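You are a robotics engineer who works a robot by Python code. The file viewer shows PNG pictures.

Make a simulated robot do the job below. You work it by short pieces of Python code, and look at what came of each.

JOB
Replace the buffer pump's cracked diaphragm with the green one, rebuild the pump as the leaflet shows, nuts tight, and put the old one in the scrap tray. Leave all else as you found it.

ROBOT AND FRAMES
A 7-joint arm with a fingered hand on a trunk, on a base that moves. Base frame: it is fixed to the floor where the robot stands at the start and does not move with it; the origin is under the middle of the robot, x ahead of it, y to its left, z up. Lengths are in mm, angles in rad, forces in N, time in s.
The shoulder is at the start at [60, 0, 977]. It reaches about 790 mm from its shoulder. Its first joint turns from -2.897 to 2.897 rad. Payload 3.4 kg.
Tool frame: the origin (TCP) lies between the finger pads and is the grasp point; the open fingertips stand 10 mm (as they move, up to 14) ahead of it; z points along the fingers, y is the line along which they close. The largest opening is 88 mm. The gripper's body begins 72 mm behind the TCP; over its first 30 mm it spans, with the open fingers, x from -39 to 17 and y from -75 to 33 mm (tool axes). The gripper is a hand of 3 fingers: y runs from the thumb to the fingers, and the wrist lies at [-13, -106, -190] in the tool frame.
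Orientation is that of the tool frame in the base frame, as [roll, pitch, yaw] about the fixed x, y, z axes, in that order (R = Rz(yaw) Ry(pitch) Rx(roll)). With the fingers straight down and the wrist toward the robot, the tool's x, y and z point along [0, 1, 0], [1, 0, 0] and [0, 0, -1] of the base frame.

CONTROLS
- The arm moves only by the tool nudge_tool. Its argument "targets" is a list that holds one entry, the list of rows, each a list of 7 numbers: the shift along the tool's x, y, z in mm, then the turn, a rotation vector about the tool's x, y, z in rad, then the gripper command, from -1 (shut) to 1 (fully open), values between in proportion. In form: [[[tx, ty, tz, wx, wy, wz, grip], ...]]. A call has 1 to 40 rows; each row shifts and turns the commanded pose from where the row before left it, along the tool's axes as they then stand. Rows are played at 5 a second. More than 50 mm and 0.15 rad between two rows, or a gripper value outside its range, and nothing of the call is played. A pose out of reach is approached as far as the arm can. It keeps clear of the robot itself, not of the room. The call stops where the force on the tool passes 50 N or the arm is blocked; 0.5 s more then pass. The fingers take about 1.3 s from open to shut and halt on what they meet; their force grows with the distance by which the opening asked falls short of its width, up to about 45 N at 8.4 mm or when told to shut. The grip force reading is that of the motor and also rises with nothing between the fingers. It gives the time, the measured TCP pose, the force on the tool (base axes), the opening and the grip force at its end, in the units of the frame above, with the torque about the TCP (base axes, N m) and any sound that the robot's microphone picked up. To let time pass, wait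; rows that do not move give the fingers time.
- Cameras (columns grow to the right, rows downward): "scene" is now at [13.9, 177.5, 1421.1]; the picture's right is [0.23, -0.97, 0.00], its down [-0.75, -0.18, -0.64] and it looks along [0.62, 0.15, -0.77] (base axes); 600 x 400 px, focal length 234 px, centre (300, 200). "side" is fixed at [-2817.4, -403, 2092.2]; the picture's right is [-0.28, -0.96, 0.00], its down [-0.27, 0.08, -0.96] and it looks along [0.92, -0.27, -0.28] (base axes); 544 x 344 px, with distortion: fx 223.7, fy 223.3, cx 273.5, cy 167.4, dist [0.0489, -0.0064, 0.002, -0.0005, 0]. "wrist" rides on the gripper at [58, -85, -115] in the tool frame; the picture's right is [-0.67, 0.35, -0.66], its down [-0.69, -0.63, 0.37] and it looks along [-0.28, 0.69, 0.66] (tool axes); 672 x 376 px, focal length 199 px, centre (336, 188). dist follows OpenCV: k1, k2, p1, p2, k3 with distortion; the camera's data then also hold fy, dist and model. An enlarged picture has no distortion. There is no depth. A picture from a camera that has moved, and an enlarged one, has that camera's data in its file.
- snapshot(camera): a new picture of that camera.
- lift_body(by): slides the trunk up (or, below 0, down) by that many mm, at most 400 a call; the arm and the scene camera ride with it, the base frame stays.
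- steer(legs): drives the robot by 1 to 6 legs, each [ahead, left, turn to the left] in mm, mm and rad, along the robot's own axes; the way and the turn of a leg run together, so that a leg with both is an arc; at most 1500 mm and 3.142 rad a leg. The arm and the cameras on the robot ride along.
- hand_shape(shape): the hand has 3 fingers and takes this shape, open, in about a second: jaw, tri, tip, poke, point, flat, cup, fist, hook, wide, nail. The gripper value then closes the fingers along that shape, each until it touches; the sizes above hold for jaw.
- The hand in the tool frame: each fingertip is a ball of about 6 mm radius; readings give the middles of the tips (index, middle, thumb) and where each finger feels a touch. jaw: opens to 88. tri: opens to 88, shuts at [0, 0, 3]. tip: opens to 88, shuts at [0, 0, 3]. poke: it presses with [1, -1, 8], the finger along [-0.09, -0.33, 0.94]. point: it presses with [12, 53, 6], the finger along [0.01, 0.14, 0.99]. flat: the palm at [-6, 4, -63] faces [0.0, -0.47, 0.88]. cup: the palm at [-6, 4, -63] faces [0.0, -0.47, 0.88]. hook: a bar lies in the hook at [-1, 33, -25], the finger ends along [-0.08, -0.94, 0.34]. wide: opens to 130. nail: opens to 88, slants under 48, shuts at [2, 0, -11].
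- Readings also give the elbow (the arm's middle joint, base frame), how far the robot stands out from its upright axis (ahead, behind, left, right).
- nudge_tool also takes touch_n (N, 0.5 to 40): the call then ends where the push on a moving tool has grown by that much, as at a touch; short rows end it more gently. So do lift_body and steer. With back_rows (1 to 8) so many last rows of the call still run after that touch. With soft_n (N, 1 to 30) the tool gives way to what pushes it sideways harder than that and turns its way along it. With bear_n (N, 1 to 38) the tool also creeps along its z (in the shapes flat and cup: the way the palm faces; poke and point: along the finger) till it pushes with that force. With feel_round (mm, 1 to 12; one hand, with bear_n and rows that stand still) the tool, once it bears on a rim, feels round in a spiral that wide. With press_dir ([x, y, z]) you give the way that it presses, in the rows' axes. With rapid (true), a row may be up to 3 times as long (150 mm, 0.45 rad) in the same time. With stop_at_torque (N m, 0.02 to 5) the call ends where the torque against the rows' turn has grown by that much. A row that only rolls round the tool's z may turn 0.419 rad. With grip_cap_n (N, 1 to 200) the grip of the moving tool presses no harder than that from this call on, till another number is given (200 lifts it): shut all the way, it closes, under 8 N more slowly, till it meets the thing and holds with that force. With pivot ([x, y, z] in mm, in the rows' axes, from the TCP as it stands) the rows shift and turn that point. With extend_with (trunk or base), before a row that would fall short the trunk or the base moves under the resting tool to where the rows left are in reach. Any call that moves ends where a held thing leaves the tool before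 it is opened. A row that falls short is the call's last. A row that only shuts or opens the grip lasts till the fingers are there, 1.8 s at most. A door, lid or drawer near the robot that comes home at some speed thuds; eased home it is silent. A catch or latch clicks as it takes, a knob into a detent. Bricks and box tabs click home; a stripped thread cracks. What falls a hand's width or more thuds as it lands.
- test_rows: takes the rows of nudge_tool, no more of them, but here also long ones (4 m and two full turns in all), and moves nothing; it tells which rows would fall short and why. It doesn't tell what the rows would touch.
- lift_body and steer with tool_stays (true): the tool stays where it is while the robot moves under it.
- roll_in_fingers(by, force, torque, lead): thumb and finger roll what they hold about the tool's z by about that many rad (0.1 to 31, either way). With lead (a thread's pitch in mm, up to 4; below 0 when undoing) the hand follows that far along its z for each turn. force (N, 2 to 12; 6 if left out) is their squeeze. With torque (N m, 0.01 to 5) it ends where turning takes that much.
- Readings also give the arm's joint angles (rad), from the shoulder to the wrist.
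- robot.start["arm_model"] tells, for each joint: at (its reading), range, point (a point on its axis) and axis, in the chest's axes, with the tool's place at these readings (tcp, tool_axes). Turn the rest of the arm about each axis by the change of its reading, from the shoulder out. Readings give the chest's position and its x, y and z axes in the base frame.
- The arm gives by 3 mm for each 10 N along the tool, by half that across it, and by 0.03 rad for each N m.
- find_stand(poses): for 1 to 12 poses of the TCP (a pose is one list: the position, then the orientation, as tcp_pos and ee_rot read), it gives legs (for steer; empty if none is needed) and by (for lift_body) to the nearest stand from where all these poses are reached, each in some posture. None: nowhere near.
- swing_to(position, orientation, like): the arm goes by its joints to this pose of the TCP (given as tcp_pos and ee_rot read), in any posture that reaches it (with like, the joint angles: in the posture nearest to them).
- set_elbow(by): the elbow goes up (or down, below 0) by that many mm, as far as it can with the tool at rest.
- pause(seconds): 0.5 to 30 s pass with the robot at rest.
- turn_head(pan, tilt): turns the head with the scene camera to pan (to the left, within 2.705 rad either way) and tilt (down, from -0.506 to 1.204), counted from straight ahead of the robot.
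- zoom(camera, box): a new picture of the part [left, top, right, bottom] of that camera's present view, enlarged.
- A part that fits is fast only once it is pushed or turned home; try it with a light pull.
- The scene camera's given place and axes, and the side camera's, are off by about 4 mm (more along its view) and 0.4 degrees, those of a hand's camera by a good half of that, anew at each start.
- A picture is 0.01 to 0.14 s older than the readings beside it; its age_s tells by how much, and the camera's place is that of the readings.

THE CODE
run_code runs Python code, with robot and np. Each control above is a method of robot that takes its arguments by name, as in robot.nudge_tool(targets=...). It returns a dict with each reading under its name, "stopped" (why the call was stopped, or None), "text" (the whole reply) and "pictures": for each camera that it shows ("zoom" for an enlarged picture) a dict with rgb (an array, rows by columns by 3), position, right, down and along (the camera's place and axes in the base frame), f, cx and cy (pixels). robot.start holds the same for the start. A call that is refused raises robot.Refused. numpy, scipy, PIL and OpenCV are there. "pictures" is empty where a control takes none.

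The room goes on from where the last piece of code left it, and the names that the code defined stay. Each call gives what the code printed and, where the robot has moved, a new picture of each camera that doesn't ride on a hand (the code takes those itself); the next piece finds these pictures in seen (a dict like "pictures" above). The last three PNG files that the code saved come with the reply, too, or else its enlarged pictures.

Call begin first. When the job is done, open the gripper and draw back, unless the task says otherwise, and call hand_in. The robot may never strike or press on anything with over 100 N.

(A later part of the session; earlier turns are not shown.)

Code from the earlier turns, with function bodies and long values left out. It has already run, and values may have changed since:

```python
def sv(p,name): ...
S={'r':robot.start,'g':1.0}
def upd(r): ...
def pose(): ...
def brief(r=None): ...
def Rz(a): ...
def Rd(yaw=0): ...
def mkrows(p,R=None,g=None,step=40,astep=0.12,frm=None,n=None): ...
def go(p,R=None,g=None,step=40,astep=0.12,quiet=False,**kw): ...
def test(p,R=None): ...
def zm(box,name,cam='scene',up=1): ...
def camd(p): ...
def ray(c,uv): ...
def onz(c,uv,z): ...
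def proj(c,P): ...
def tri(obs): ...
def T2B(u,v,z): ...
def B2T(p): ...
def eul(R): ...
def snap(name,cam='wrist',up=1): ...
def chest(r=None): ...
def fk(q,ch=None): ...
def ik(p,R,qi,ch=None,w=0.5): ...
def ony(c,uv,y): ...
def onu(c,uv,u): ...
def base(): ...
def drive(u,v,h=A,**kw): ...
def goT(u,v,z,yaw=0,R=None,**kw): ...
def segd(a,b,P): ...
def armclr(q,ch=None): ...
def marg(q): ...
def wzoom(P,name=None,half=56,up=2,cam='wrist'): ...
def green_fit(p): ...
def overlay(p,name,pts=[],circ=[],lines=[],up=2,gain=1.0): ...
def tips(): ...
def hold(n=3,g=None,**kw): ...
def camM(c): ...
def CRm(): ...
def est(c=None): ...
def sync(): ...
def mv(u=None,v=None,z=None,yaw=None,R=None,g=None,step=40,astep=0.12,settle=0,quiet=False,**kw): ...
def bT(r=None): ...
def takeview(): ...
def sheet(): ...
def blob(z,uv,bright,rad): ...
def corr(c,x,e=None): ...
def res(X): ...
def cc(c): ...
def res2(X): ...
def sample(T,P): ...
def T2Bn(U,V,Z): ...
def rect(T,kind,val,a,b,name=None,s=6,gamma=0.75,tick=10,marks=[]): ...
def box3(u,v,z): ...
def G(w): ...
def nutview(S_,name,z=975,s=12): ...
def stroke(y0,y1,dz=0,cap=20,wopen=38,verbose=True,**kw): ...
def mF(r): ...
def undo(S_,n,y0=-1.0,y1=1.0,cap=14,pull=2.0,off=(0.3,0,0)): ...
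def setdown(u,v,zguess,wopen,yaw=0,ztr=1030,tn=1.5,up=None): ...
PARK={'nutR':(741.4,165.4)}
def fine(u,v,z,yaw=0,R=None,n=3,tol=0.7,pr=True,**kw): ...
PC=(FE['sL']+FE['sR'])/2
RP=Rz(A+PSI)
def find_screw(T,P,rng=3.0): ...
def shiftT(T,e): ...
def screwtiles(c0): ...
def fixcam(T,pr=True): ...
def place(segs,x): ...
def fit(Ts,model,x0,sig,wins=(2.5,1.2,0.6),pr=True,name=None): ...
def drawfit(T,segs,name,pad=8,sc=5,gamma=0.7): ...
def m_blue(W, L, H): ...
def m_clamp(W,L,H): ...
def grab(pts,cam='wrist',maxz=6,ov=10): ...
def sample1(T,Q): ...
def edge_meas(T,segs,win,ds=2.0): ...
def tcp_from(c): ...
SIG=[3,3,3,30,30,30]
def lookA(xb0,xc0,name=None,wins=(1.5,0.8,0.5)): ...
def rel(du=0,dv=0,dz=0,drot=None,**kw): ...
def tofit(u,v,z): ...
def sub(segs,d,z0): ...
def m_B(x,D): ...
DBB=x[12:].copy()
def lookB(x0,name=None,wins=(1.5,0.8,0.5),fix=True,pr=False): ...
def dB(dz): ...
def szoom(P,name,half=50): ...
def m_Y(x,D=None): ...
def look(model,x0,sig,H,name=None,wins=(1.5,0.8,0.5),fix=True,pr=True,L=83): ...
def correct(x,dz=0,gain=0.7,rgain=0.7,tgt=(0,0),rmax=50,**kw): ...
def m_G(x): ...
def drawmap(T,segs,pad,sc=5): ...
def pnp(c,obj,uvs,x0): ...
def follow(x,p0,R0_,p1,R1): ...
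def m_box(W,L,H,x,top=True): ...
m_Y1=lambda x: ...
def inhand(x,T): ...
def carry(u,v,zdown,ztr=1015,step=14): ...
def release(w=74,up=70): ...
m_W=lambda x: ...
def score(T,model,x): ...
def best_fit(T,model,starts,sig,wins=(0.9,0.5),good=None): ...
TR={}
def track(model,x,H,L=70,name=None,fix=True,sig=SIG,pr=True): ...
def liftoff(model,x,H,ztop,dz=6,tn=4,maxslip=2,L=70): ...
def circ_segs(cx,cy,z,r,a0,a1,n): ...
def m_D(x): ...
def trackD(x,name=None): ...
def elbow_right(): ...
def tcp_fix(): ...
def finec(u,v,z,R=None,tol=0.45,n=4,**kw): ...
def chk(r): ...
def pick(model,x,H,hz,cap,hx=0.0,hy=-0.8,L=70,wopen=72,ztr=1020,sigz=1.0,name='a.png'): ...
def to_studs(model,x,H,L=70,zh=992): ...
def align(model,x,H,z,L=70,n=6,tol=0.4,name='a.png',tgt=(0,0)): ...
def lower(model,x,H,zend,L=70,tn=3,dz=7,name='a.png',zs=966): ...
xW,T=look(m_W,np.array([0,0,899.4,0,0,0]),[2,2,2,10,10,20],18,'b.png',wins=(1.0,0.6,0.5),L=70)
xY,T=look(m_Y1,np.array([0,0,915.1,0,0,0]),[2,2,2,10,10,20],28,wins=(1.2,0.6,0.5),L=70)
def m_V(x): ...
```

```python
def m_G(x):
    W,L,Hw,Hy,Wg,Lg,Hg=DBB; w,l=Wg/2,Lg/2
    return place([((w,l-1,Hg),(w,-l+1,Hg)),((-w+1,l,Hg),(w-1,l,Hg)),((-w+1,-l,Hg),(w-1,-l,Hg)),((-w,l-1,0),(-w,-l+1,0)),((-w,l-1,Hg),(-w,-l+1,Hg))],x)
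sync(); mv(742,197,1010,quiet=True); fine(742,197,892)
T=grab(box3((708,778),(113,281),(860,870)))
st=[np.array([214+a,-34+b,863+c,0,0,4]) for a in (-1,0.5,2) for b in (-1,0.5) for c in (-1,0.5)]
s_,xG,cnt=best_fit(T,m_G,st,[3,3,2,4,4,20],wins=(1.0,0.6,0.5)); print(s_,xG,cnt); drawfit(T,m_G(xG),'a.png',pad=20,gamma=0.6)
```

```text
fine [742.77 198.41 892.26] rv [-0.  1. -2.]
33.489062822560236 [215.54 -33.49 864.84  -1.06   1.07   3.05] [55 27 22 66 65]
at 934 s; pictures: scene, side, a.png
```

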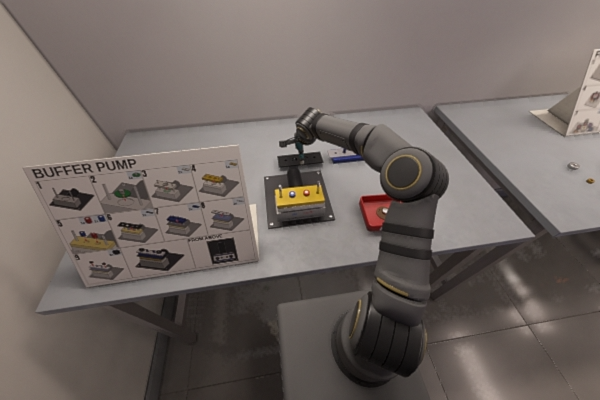

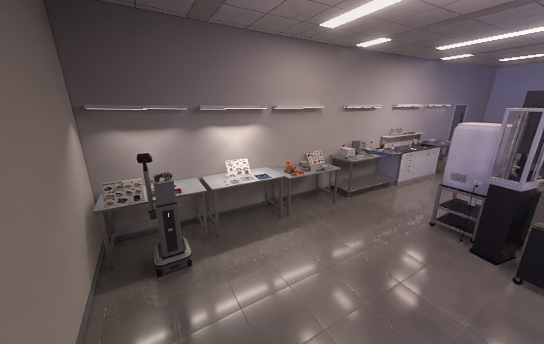

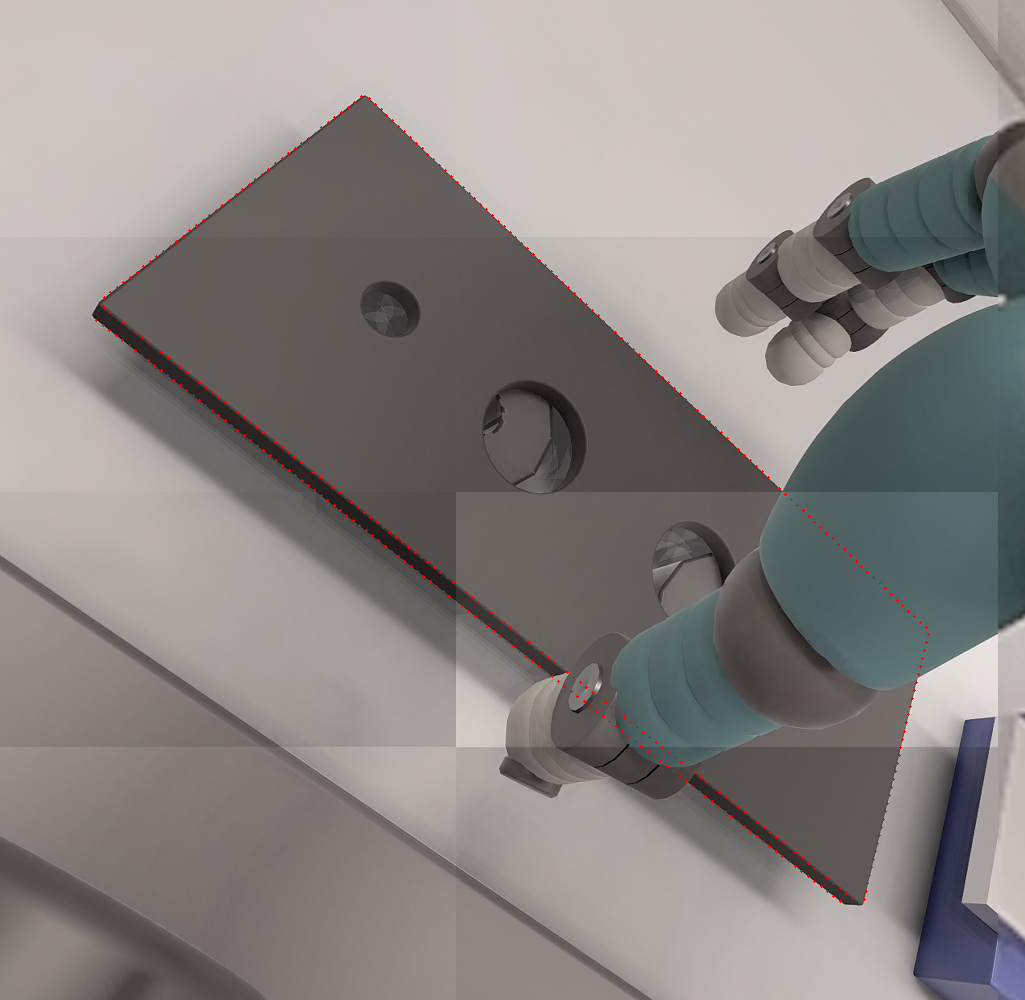

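```python
TR['good']=32.5
xG,T=pick(m_G,xG,6,4.6,14,L=83,ztr=892)
```

```text
hand [-0.2  -0.84 26.96] rot [ 1. -1.  4.] sc 33.5 [55 27 23 66 63]
  hand [-1.37 -0.32  4.75] rot [1. 1. 3.] sc 33.5 [49 27 27 65 65]
  hand [ 0.03 -0.93  4.61] rot [1. 1. 3.] sc 33.6 [49 27 27 65 66]
t 943.8  uvz [744.6 197.  868.8] rv [-2  2 -2] F [-0.1  0.2  0.2] T [-0.   -0.01 -0.01] w 52.7 ff 13.3 cz 987.8 ['touch: [[3.9, 29.0, 2.6], [-10.1, 28.7, 2.5], [-0.2, -29.6, 2.3]]']
t 945.3  uvz [744.4 197.5 880.3] rv [-2  2 -2] F [-0.6  0.2 -0.5] T [0. 0. 0.] w 52.7 ff 14.1 cz 987.2 ['touch: [[3.9, 29.3, 2.3], [-10.0, 29.6, 2.6], [0.0, -29.3, 1.8]]']
  x [215.31 -33.53 874.88   9.19  -2.45 -15.99] hand [ 0.2 -0.3  4.6] sc 33.2 [47 27 25 67 63]
at 945 s; pictures: scene, side, a.png
```

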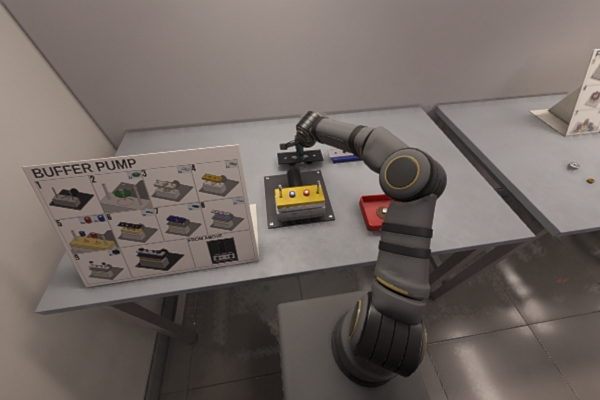

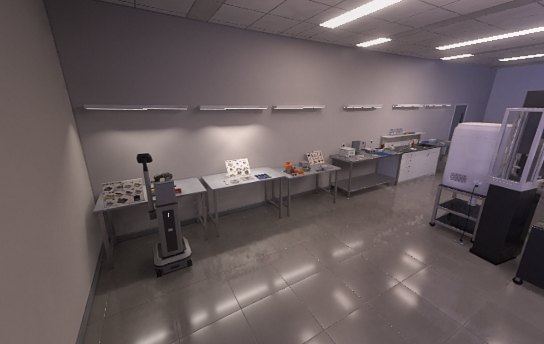

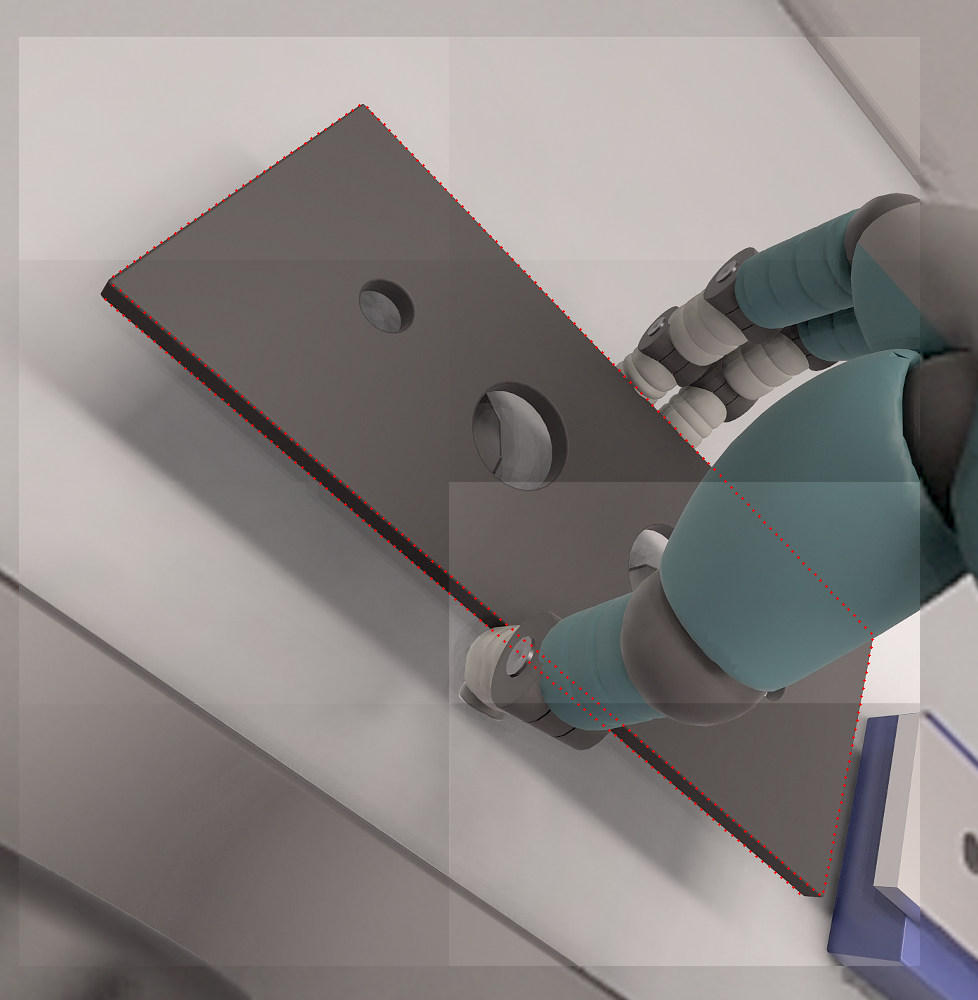

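```python
TR['good']=32.3
xG,T=to_studs(m_G,xG,6,L=83); print(S['r']['joint angles'])
xG,T=align(m_G,xG,6,984,n=1,L=83)
xG,T=align(m_G,xG,6,977.3,tol=0.55,L=83)
if np.hypot(*xG[:2])<0.9 and abs(xG[5])<8 and TR['s']>30:
    xG,T=lower(m_G,xG,6,942,L=83,tn=2)
```

```text
t 952.4  uvz [528.1 230.6 995.8] rv [-2 -7 -1] F [-0.2  0.3 -0.8] T [-0.02 -0.01  0.02] w 51.2 ff 14.2 cz 986.6 ['touch: [[5.4, 28.0, 3.1], [-9.2, 27.8, 2.9], [-0.8, -30.4, 2.5]]']
  x [ -1.18  -0.32 991.32  17.25  -2.    -6.8 ] hand [ 0.3 -0.7  4.3] sc 33.6 [48 27 27 68 64]
[1.738, 0.489, 2.258, 2.15, -0.902, 0.869, 0.922]
  x [ -0.69   1.6  983.92   7.33  -2.87   2.06] hand [ 0.3 -0.7  4.3] sc 33.6 [48 27 27 67 65]
  x [  0.96  -0.92 976.63   0.26   5.95   2.11] hand [ 0.2 -0.7  4.2] sc 33.6 [47 27 27 68 65]
  x [ -0.39  -0.32 978.86   4.28  -8.14   4.81] hand [ 0.1 -1.   3.8] sc 32.3 [30 27 27 67 68]
  x [  1.05  -0.03 975.91  -0.42   6.38  -6.87] hand [ 0.2 -0.7  4.2] sc 33.4 [45 27 27 68 65]
  x [ -0.91  -0.32 977.45   1.51   6.73   2.39] hand [ 0.2 -0.7  4.2] sc 33.6 [46 27 27 69 66]
  x [ -0.82   0.53 977.26  -4.27  -9.79   2.79] hand [ 0.2 -0.7  4.2] sc 33.6 [47 27 27 69 65]
  x [ -0.58   0.05 978.01 -33.24  -4.98   8.84] hand [ 0.4 -0.7  4.2] sc 33.3 [46 27 27 65 65]
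at 960 s; pictures: scene, side, a.png
```

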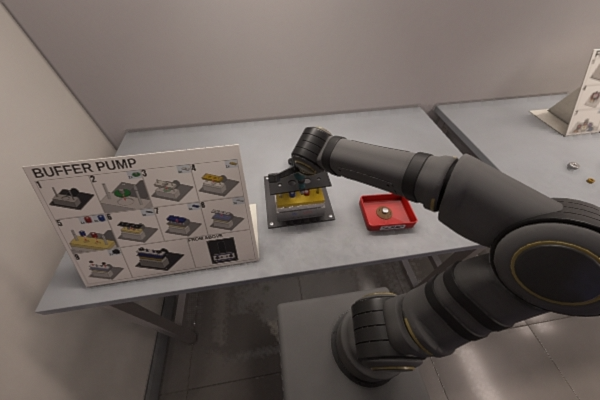

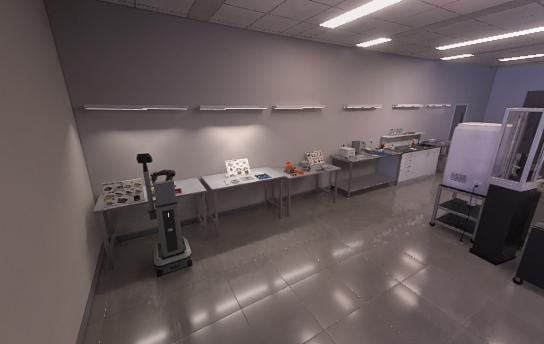

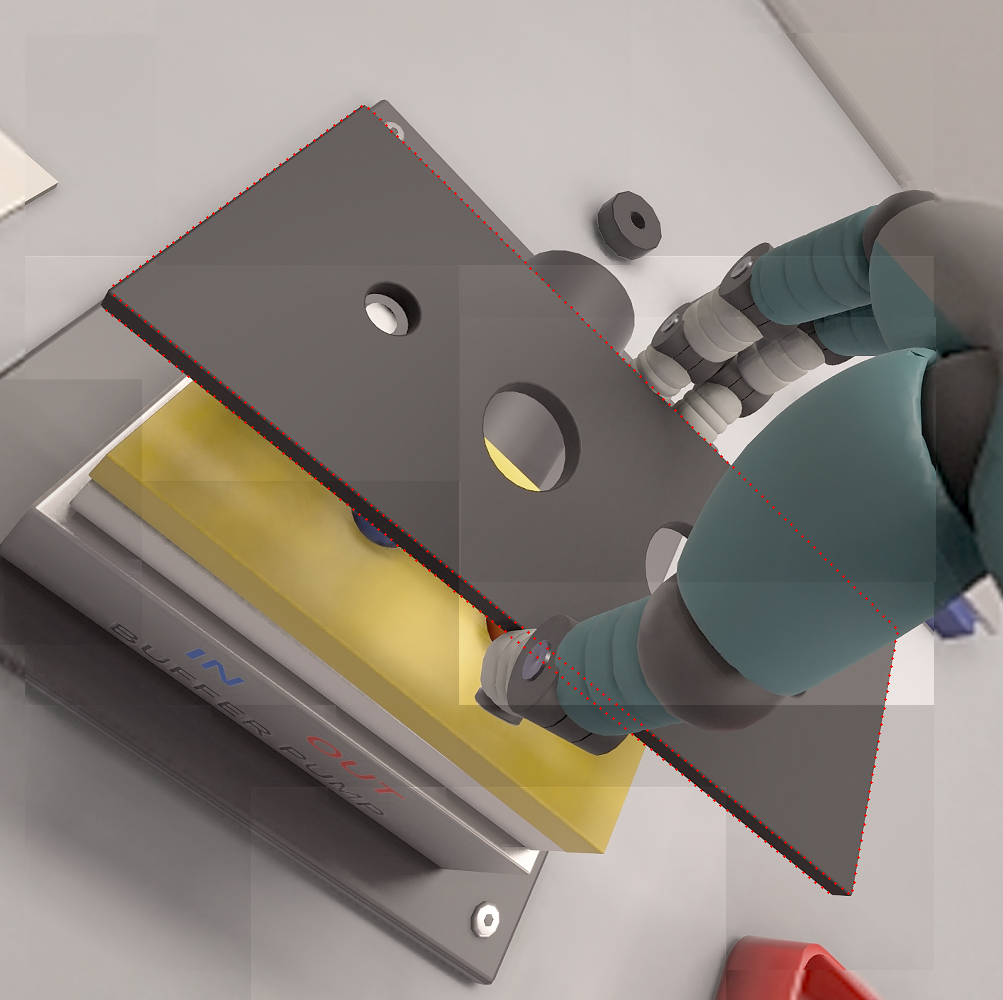

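```python
def lower(model,x,H,zend,L=70,tn=3,dz=7,name='a.png',zs=966,tgt=(0,0)):
    k=0
    while x[2]>zend+0.8:
        big=max(abs(x[3]),abs(x[4]))>45
        d=0 if big else -min(2.0 if x[2]>zs+5 else (4 if x[2]>zs else dz),x[2]-zend)
        r,_=correct(x,d,gain=0.5,rgain=0.4,tgt=tgt,step=1.0 if x[2]>zs else 1.5,touch_n=tn,settle=2,quiet=True); chk(r)
        print('F',mF(r).round(1),(r['stopped'] or '')[:30],end='')
        x,T=track(model,x,H,L=L); k+=1
        if r['stopped'] or max(abs(x[3]),abs(x[4]))>70 or k>25 or TR['s']<TR['good']-6: print('HALT'); break
    drawfit(T,model(x),name,pad=25,gamma=0.6); return x,T
xG,T=lower(m_G,xG,6,942,L=83,tn=2)
```

```text
F [-0.1 -0.2 -0.7]   x [  0.42   1.84 976.28 -20.57  -2.37  -5.63] hand [ 0.8 -0.8  4.1] sc 33.5 [45 27 27 67 67]
F [-0.1 -0.  -0.6]   x [ -0.82  -0.43 974.11 -13.92  -3.02  -5.49] hand [ 0.8 -0.8  4.2] sc 33.6 [47 27 27 66 68]
F [-0.9 -0.1 -0. ]   x [  0.86  -0.59 971.78 -19.21  -1.56  -0.7 ] hand [ 0.6 -1.   4. ] sc 33.4 [45 27 27 68 65]
F [-2.2 -0.5  0.6]   x [  0.79   0.06 969.74 -39.1   -4.66  -0.71] hand [ 0.5 -1.1  4. ] sc 33.3 [44 27 27 66 67]
F [-0.5 -0.3 -0.6]   x [  0.2    0.17 965.37   1.92  -1.42   0.22] hand [ 0.6 -1.   4.2] sc 33.4 [46 27 27 67 65]
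F [ 0.3 -0.1 -0.3]   x [  0.07   0.2  958.58   0.38  -1.23   3.03] hand [ 0.4 -1.   4.1] sc 33.6 [46 27 27 68 67]
F [-0.7  0.2  0.3]   x [  1.12   0.34 950.2  116.37 -14.87  -1.42] hand [ 0.4 -0.8  4.2] sc 29.6 [46 27  2 66 66]
HALT
at 970 s; pictures: scene, side, a.png
```

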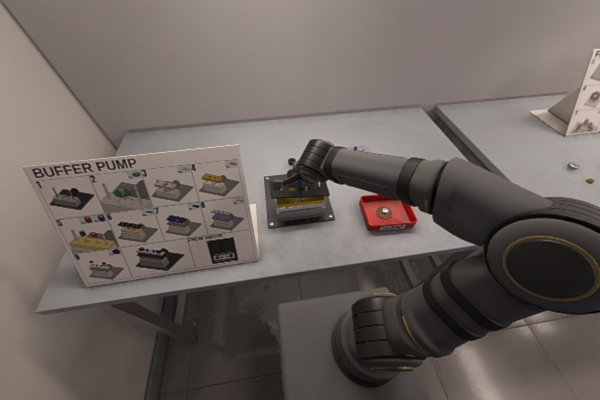

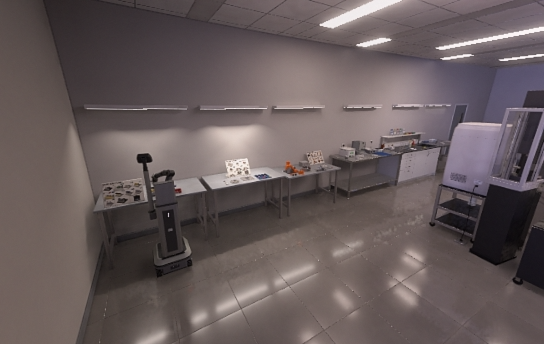

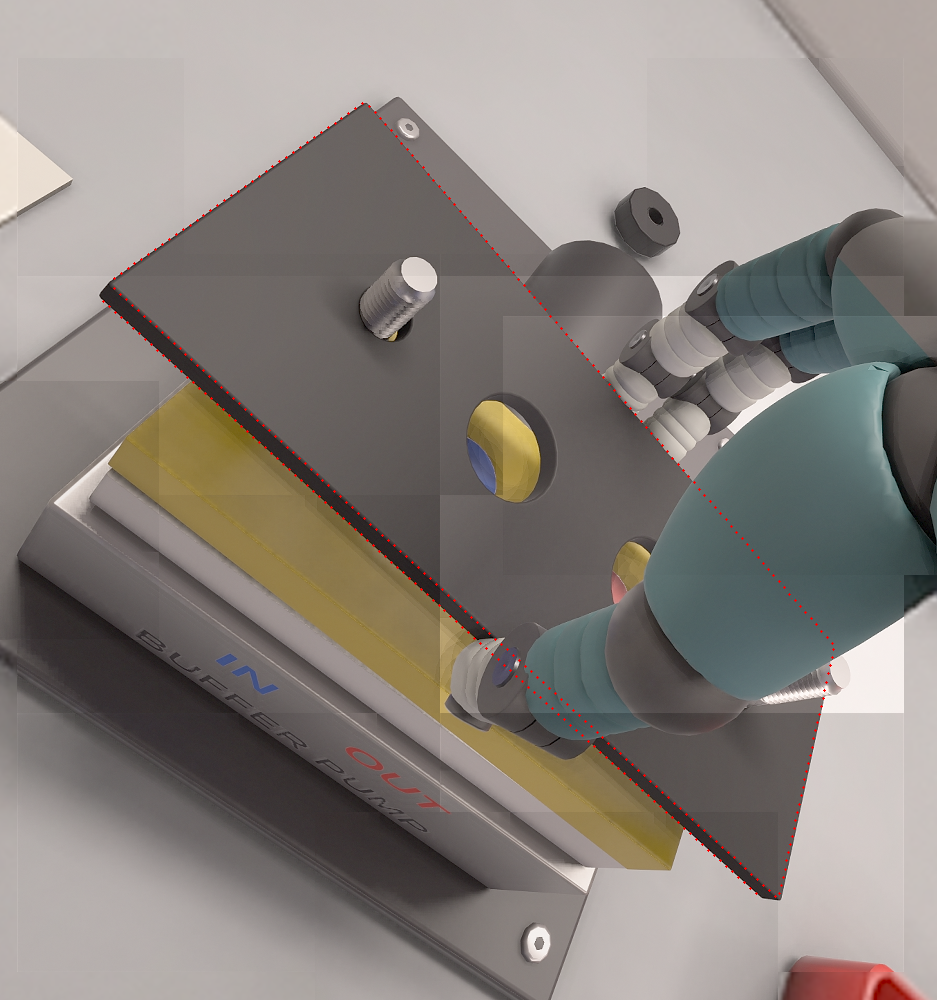

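```python
r=chk(rel(-1.2,-0.2,2.5,step=1,settle=2))
xG[3]-=40; xG,T=track(m_G,xG,6,L=83,name='a.png')
```

```text
t 971.2  uvz [529.5 231.4 958. ] rv [27 -2  4] F [ 0.1  0.6 -0.5] T [-0.03 -0.02  0.  ] w 51.7 ff 14.3 cz 986.9 ['touch: [[4.7, 28.5, 3.1], [-9.5, 27.5, 3.6], [-0.3, -30.4, 1.6]]']
  x [ -0.37  -0.59 952.29  18.64  -1.75  -8.91] hand [ 0.3 -1.   4.2] sc 33.4 [45 27 27 67 66]
at 971 s; pictures: scene, side, a.png
```

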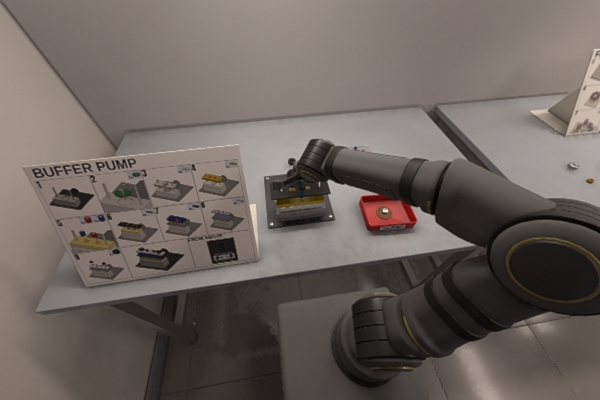

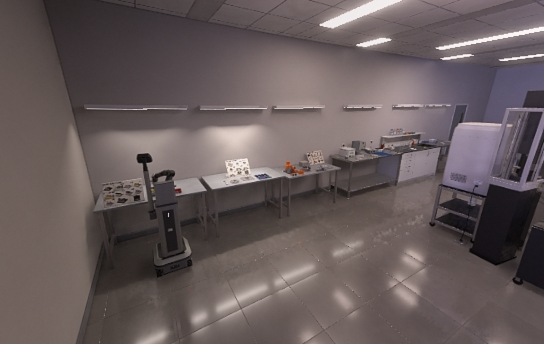

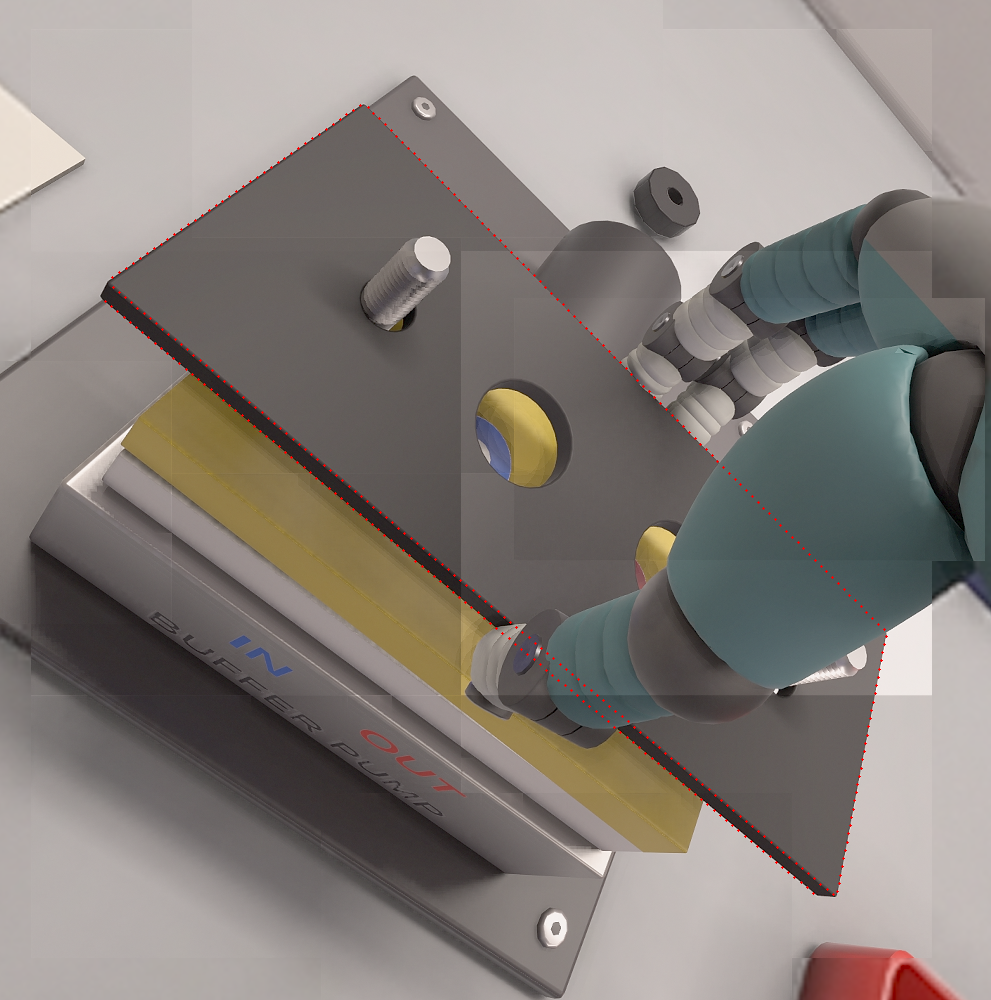

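```python
xG,T=lower(m_G,xG,6,941,L=83,tn=2,dz=3.5,tgt=(-0.2,0.3))
if abs(xG[3])<40 and xG[2]<942.5:
    xG,T=lower(m_G,xG,6,930.5,L=83,tn=2,dz=2,tgt=(-0.2,0.3))
```

```text
F [-0.2  0.  -0.3]   x [ -0.79  -0.31 948.88   9.22  -1.99   1.59] hand [ 0.2 -1.   4.2] sc 33.5 [46 27 27 66 67]
F [ 0.1  0.1 -0.6]   x [ -1.03   0.46 946.15  -5.83   4.58  -0.39] hand [ 0.2 -1.   4.4] sc 33.2 [45 27 23 69 67]
F [ 0.4 -0.3 -0.6]   x [ -0.82   0.63 942.32  22.84   5.7    0.  ] hand [ 0.1 -0.9  4.4] sc 32.5 [39 27 24 65 66]
F [ 0.4 -0.2 -0.6]   x [ -0.49  -0.28 940.92 -36.33  -0.63   8.12] hand [-0.  -1.   4.4] sc 32.9 [44 27 22 67 67]
F [ 0.  -0.3 -0.1]   x [  0.18  -0.23 939.18   1.69   8.03   4.22] hand [-0.  -1.   4.1] sc 32.7 [43 27 24 64 65]
F [-1.2  0.5  3.9] stopped in row 4: the force on  x [  0.24   0.67 939.14   2.64  13.1   -4.82] hand [ 0.4 -1.3  4. ] sc 32.3 [43 19 24 69 67]
HALT
at 979 s; pictures: scene, side, a.png
```

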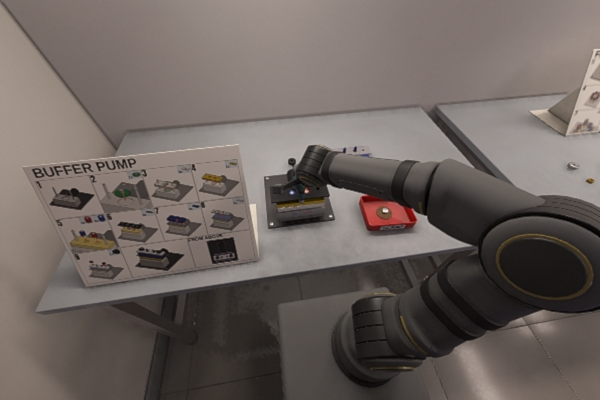

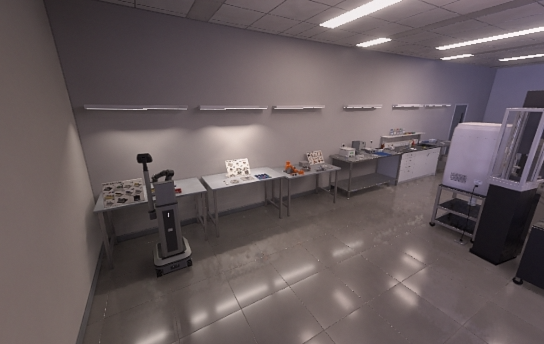

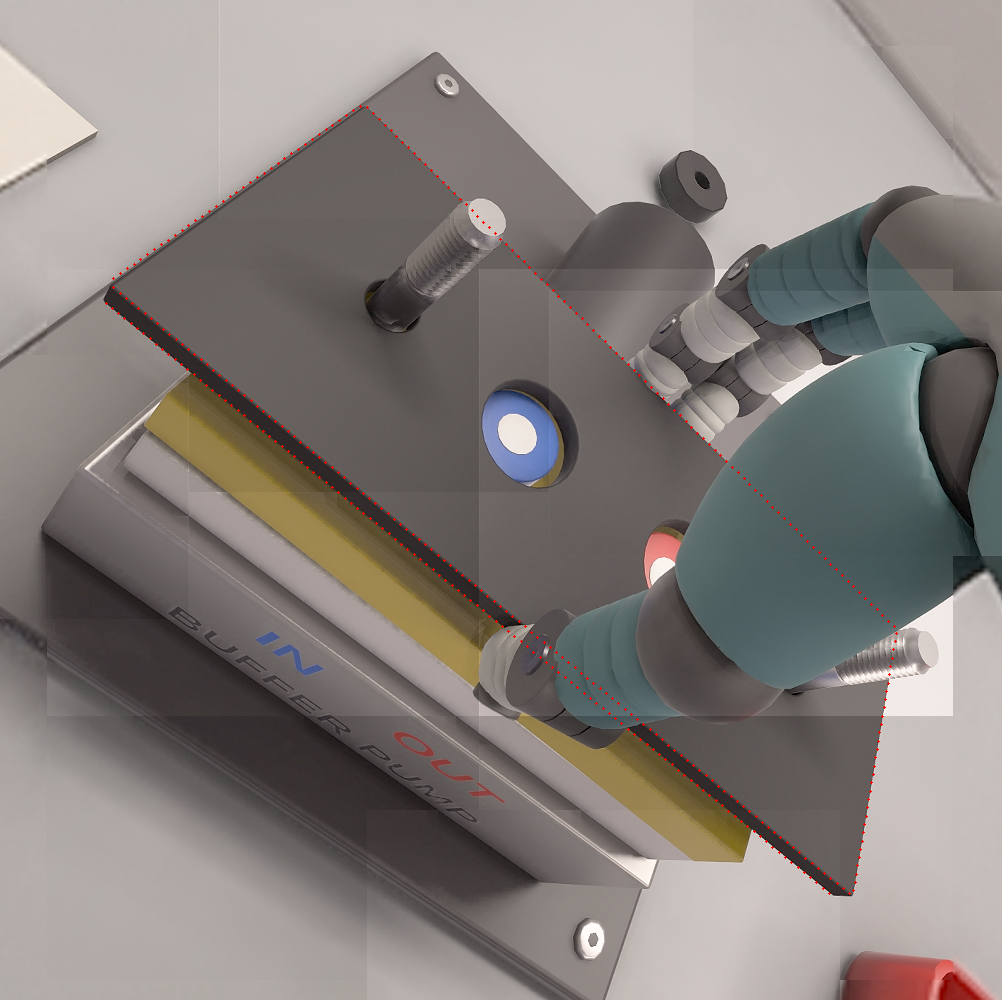

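```python
for k in range(4):
    r=chk(rel(dz=1.3,step=1,settle=1,quiet=True)); xG,T=track(m_G,xG,6,L=83)
    for j in range(3):
        if np.hypot(xG[0]+0.35,xG[1]-0.3)<0.35: break
        r,_=correct(xG,0,gain=0.7,rgain=0,tgt=(-0.35,0.3),settle=2,quiet=True); xG,T=track(m_G,xG,6,L=83)
    r=chk(rel(dz=-4,step=0.8,touch_n=2,settle=2)); xG,T=track(m_G,xG,6,L=83)
    if xG[2]<937.8 and abs(xG[3])<40: break
    if abs(xG[3])>60: break
drawfit(T,m_G(xG),'a.png',pad=25,gamma=0.6)
```

```text
x [ -0.42   0.23 939.63  18.07  10.68  -9.18] hand [ 0.5 -1.2  4.3] sc 31.1 [41 13 24 66 65]
t 981.2 stopped in row 7: the force on the tool changed by as much as was aske uvz [528.3 230.1 942. ] rv [23 -5  3] F [-0.7 -0.   1.8] T [-0.05  0.01 -0.02] w 52.6 ff 13.8 cz 986.9 ['touch: [[4.7, 27.7, 4.1], [-9.4, 28.3, 2.6], [-0.1, -29.5, 3.6]]']
  x [   1.08    2.35  935.71 -109.21  -13.53   -2.76] hand [ 2.5 -0.1  6.2] sc 27.1 [26 27  5 68 40]
at 981 s; pictures: scene, side, a.png
```

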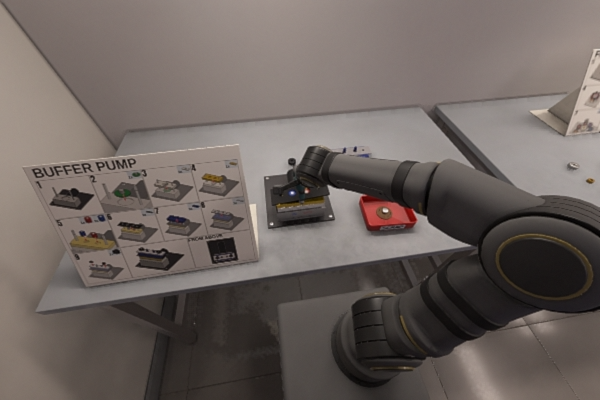

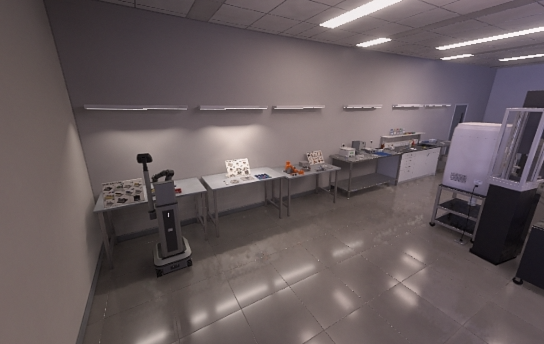

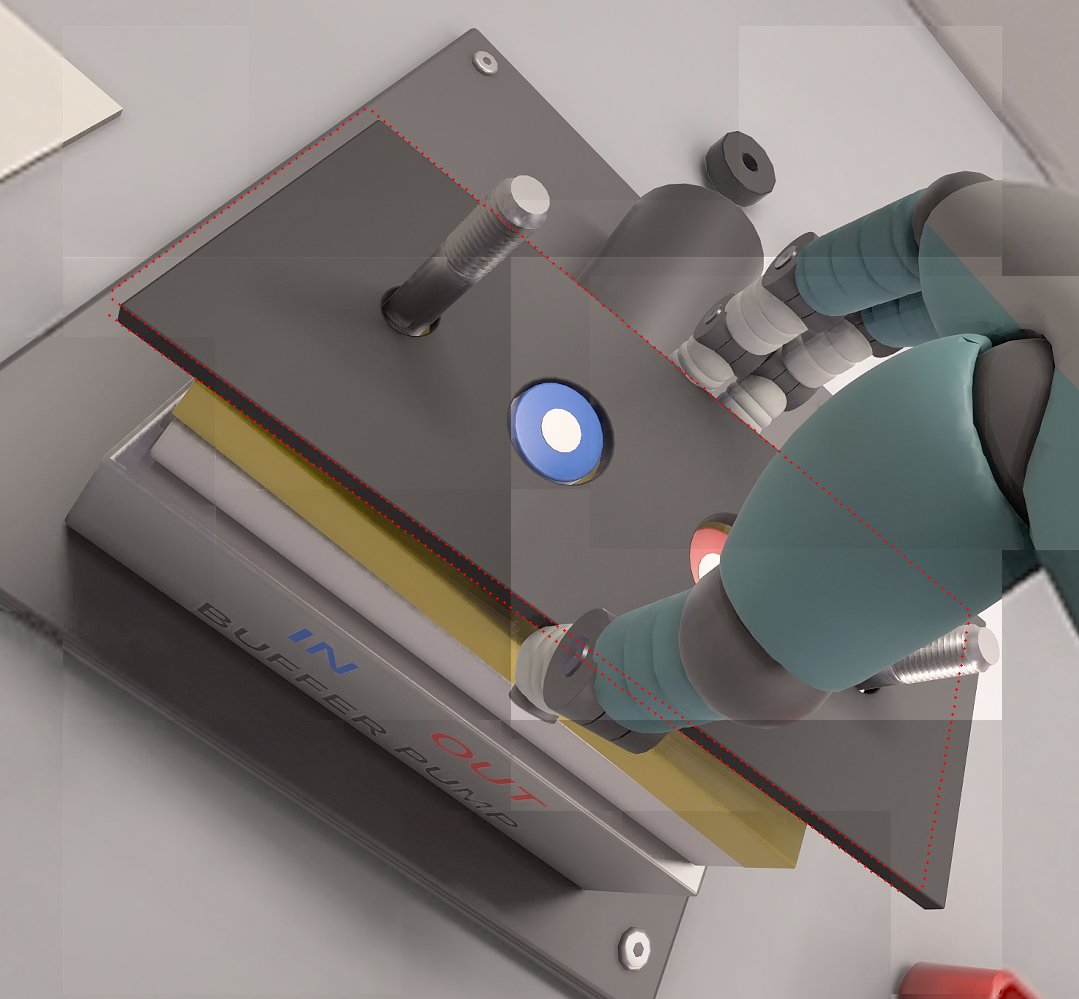

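```python
T=fixcam(grab(box3((497,562),(148,315),(925,952))),pr=False)
st=[np.array([a,b,c,t,0,-5]) for a in (-0.3,0.5) for b in (0,0.7) for c in (936.5,937.5) for t in (-110,-135,-160)]
s_,xG,cnt=best_fit(T,m_G,st,SIG,wins=(1.0,0.5),good=32.5); print(s_,xG,cnt); TR['tcp']=tcp_from(T[0])
drawfit(T,m_G(xG),'a.png',pad=25,gamma=0.6)
rect(T,'top',939.2,(195,268),(510,548),'b.png',s=14,gamma=0.55,marks=[(529.4,251.9,8.9),(528.35,212.05,8.9)])
szoom(T2B(529,225,940),'c.png',half=30)
```

```text
32.90018095274599 [   0.03   -0.14  937.65 -122.81    5.68  -10.57] [43 27 24 65 67]
at 981 s; pictures: a.png, b.png, c.png
```

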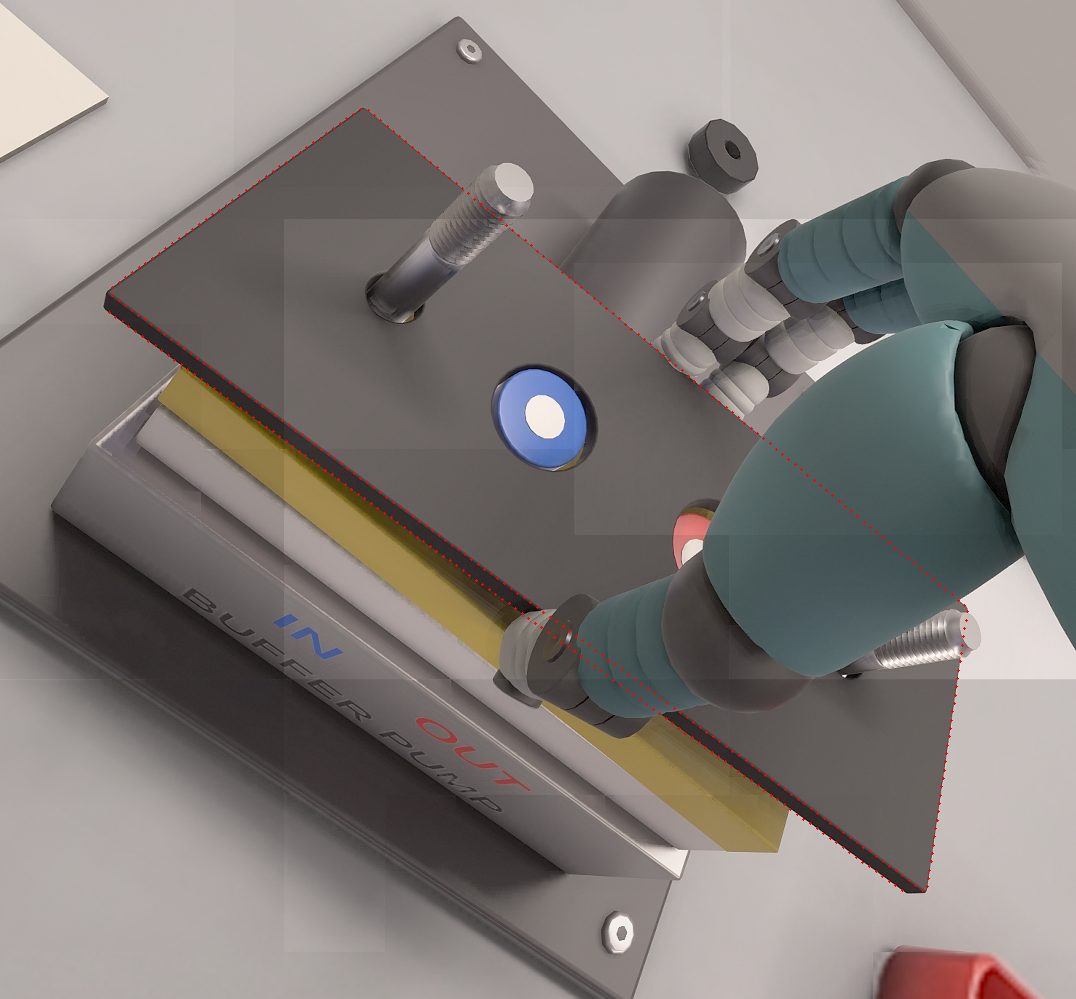

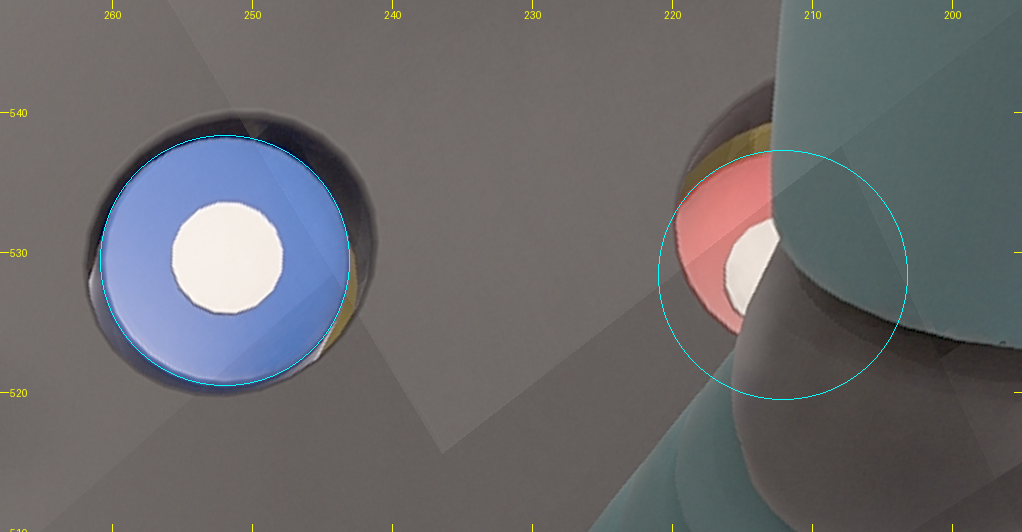

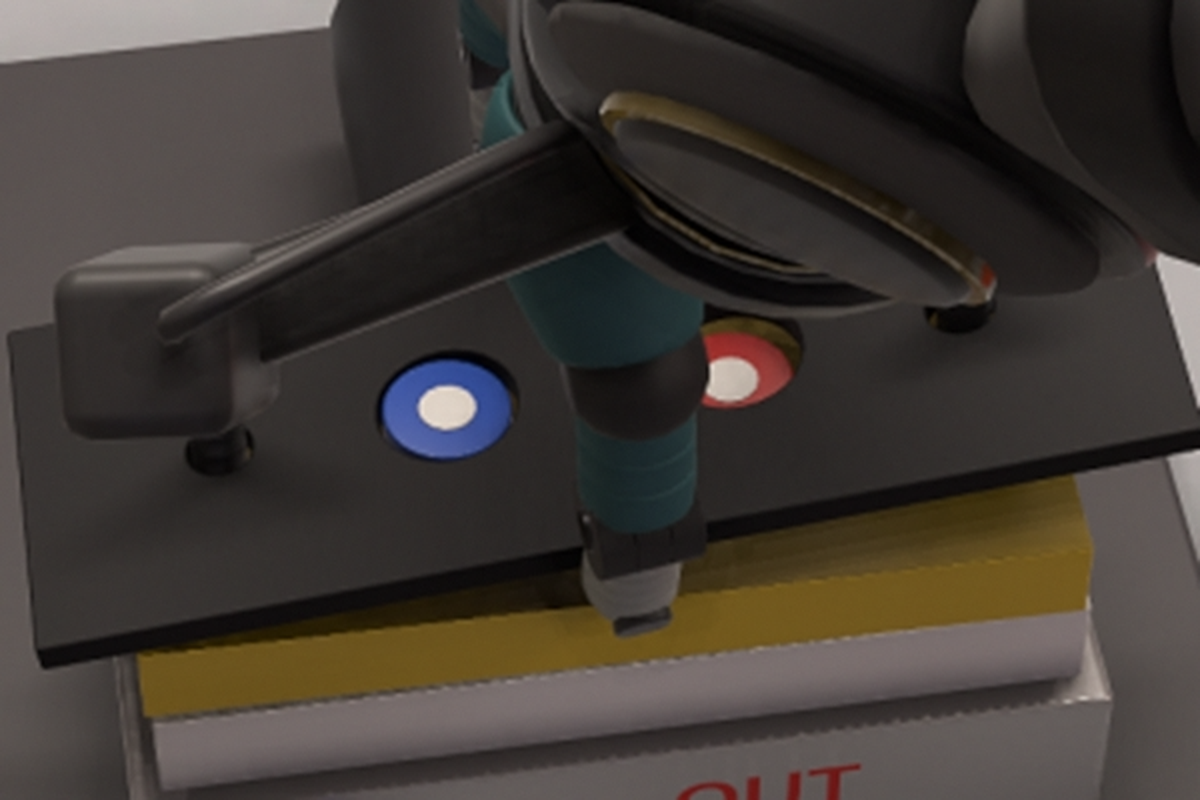

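```python
def refitG(x,name=None):
    T=fixcam(grab(box3((497,562),(148,315),(925,952))),pr=False); p,R=tcp_from(T[0]); xg=follow(x,*TR['tcp'],p,R)
    st=[xg]+[np.r_[xg[:2],xg[2]+dz,t,xg[4],xg[5]] for t in (0,-30,20,-60,-90,-120) for dz in (0,0.8,-0.8)]
    s_,x,cnt=best_fit(T,m_G,st,SIG,wins=(1.0,0.5),good=32); print('  G',x.round(2),round(s_,1),cnt,'hand',(R.T@(PC+RP@x[:3]-p)).round(1)); TR['tcp']=(p,R)
    if name: drawfit(T,m_G(x),name,pad=25,gamma=0.6)
    return x,T
for k in range(3):
    r=chk(rel(-0.6,0.6,0,step=0.5,settle=3)); xG,T=refitG(xG,'a.png')
    if abs(xG[3])<60: break
```

```text
t 982.3  uvz [528.4 230.9 942.2] rv [23 -5  5] F [ 1.1 -0.4  1.2] T [-0.04  0.01  0.02] w 52.6 ff 14.0 cz 986.9 ['touch: [[2.9, 28.3, 4.6], [-9.0, 27.8, 3.4], [-0.2, -30.5, 3.3]]']
  G [  -0.85    0.07  937.81 -104.36    5.78   -1.81] 33.1 [44 27 24 66 68] hand [-0.1 -1.1  4.3]
t 983.4  uvz [528.2 231.1 941.8] rv [23 -5  3] F [ 2.  -0.5  2.7] T [-0.03 -0.01 -0.02] w 52.3 ff 14.1 cz 986.9 ['touch: [[5.0, 27.5, 4.4], [-8.3, 28.2, 3.4], [0.1, -31.1, 3.1]]']
  G [  -0.9     0.09  937.74 -105.55    4.81   -1.05] 32.9 [44 27 24 65 66] hand [-0.2 -0.9  4. ]
t 984.5  uvz [528.2 231.5 942. ] rv [23 -5  2] F [ 1.9 -2.4  1. ] T [-0.05 -0.01 -0.1 ] w 52.8 ff 14.0 cz 986.9 ['touch: [[5.9, 27.1, 3.2], [-8.8, 28.2, 3.4], [-0.3, -30.2, 2.4]]']
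  G [  -0.88    0.19  937.78 -104.9     4.83   -0.9 ] 32.9 [44 27 23 67 66] hand [-0.6 -0.9  4.1]
at 985 s; pictures: scene, side, a.png
```

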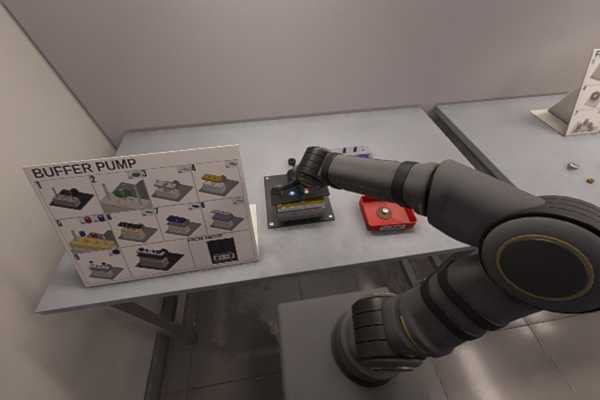

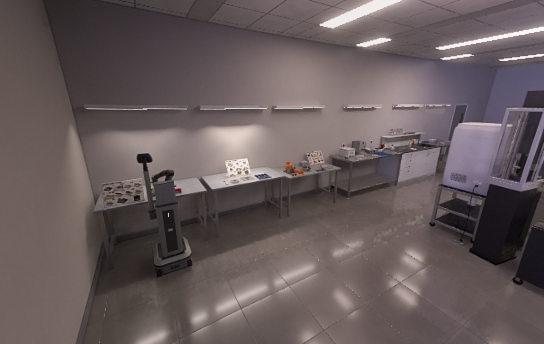

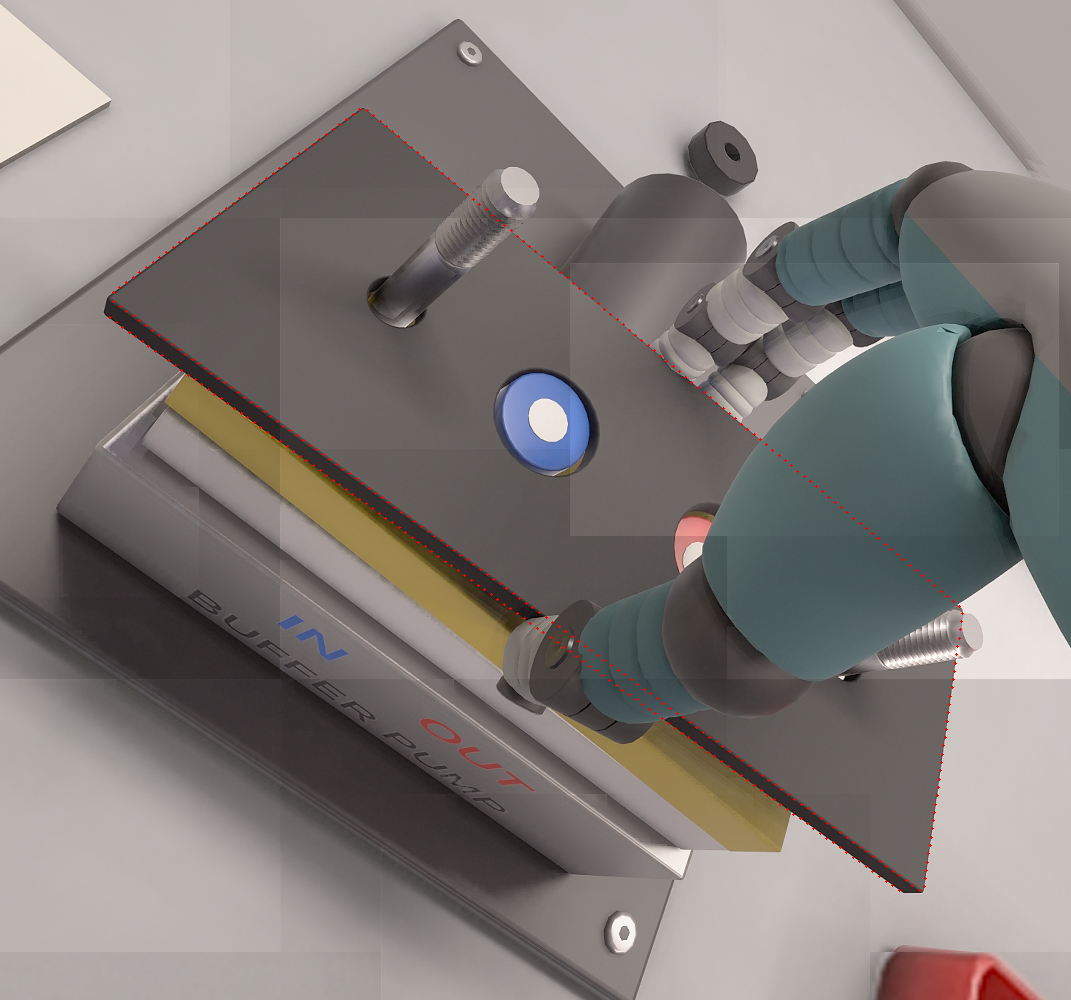

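```python
r=chk(rel(0.9,-0.9,3.0,step=0.8,settle=3)); xG[3]=-20; xG,T=refitG(xG)
def valves(T,pr=True):
    out=[]
    for sgn,a0,a1 in ((1,-180,180),(-1,30,150)):
        m=lambda x:place(circ_segs(0,0,0,3.95,a0,a1,10 if sgn>0 else 4),x)
        s_,xv,c=best_fit(T,m,[np.array([a,20*sgn+b,939.3,0,0,0]) for a in (-0.8,0,0.8) for b in (0,0.7)],[2,2,.01,.01,.01,.01],wins=(0.8,0.5)); out.append(xv[:2])
    if pr: print('valves',out)
    return out
valves(T)
rect(T,'top',939.2,(195,268),(510,548),'b.png',s=14,gamma=0.55,marks=[(529.4,251.9,8.9),(528.35,212.05,8.9)])
```

```text
t 986.2  uvz [528.6 232.4 945.3] rv [24 -4  3] F [-0.3 -1.  -0.6] T [-0.02 -0.01 -0.03] w 52.9 ff 14.7 cz 986.9 ['touch: [[4.9, 28.1, 4.3], [-9.8, 28.0, 3.1], [-0.2, -30.1, 1.5]]']
  G [ -0.22   0.74 941.08 -45.86   1.73 -10.97] 32.9 [43 26 24 66 67] hand [-0.2 -1.2  4.3]
valves [array([ 0.  , 20.25]), array([ -0.42, -19.64])]
at 986 s; pictures: scene, side, b.png
```

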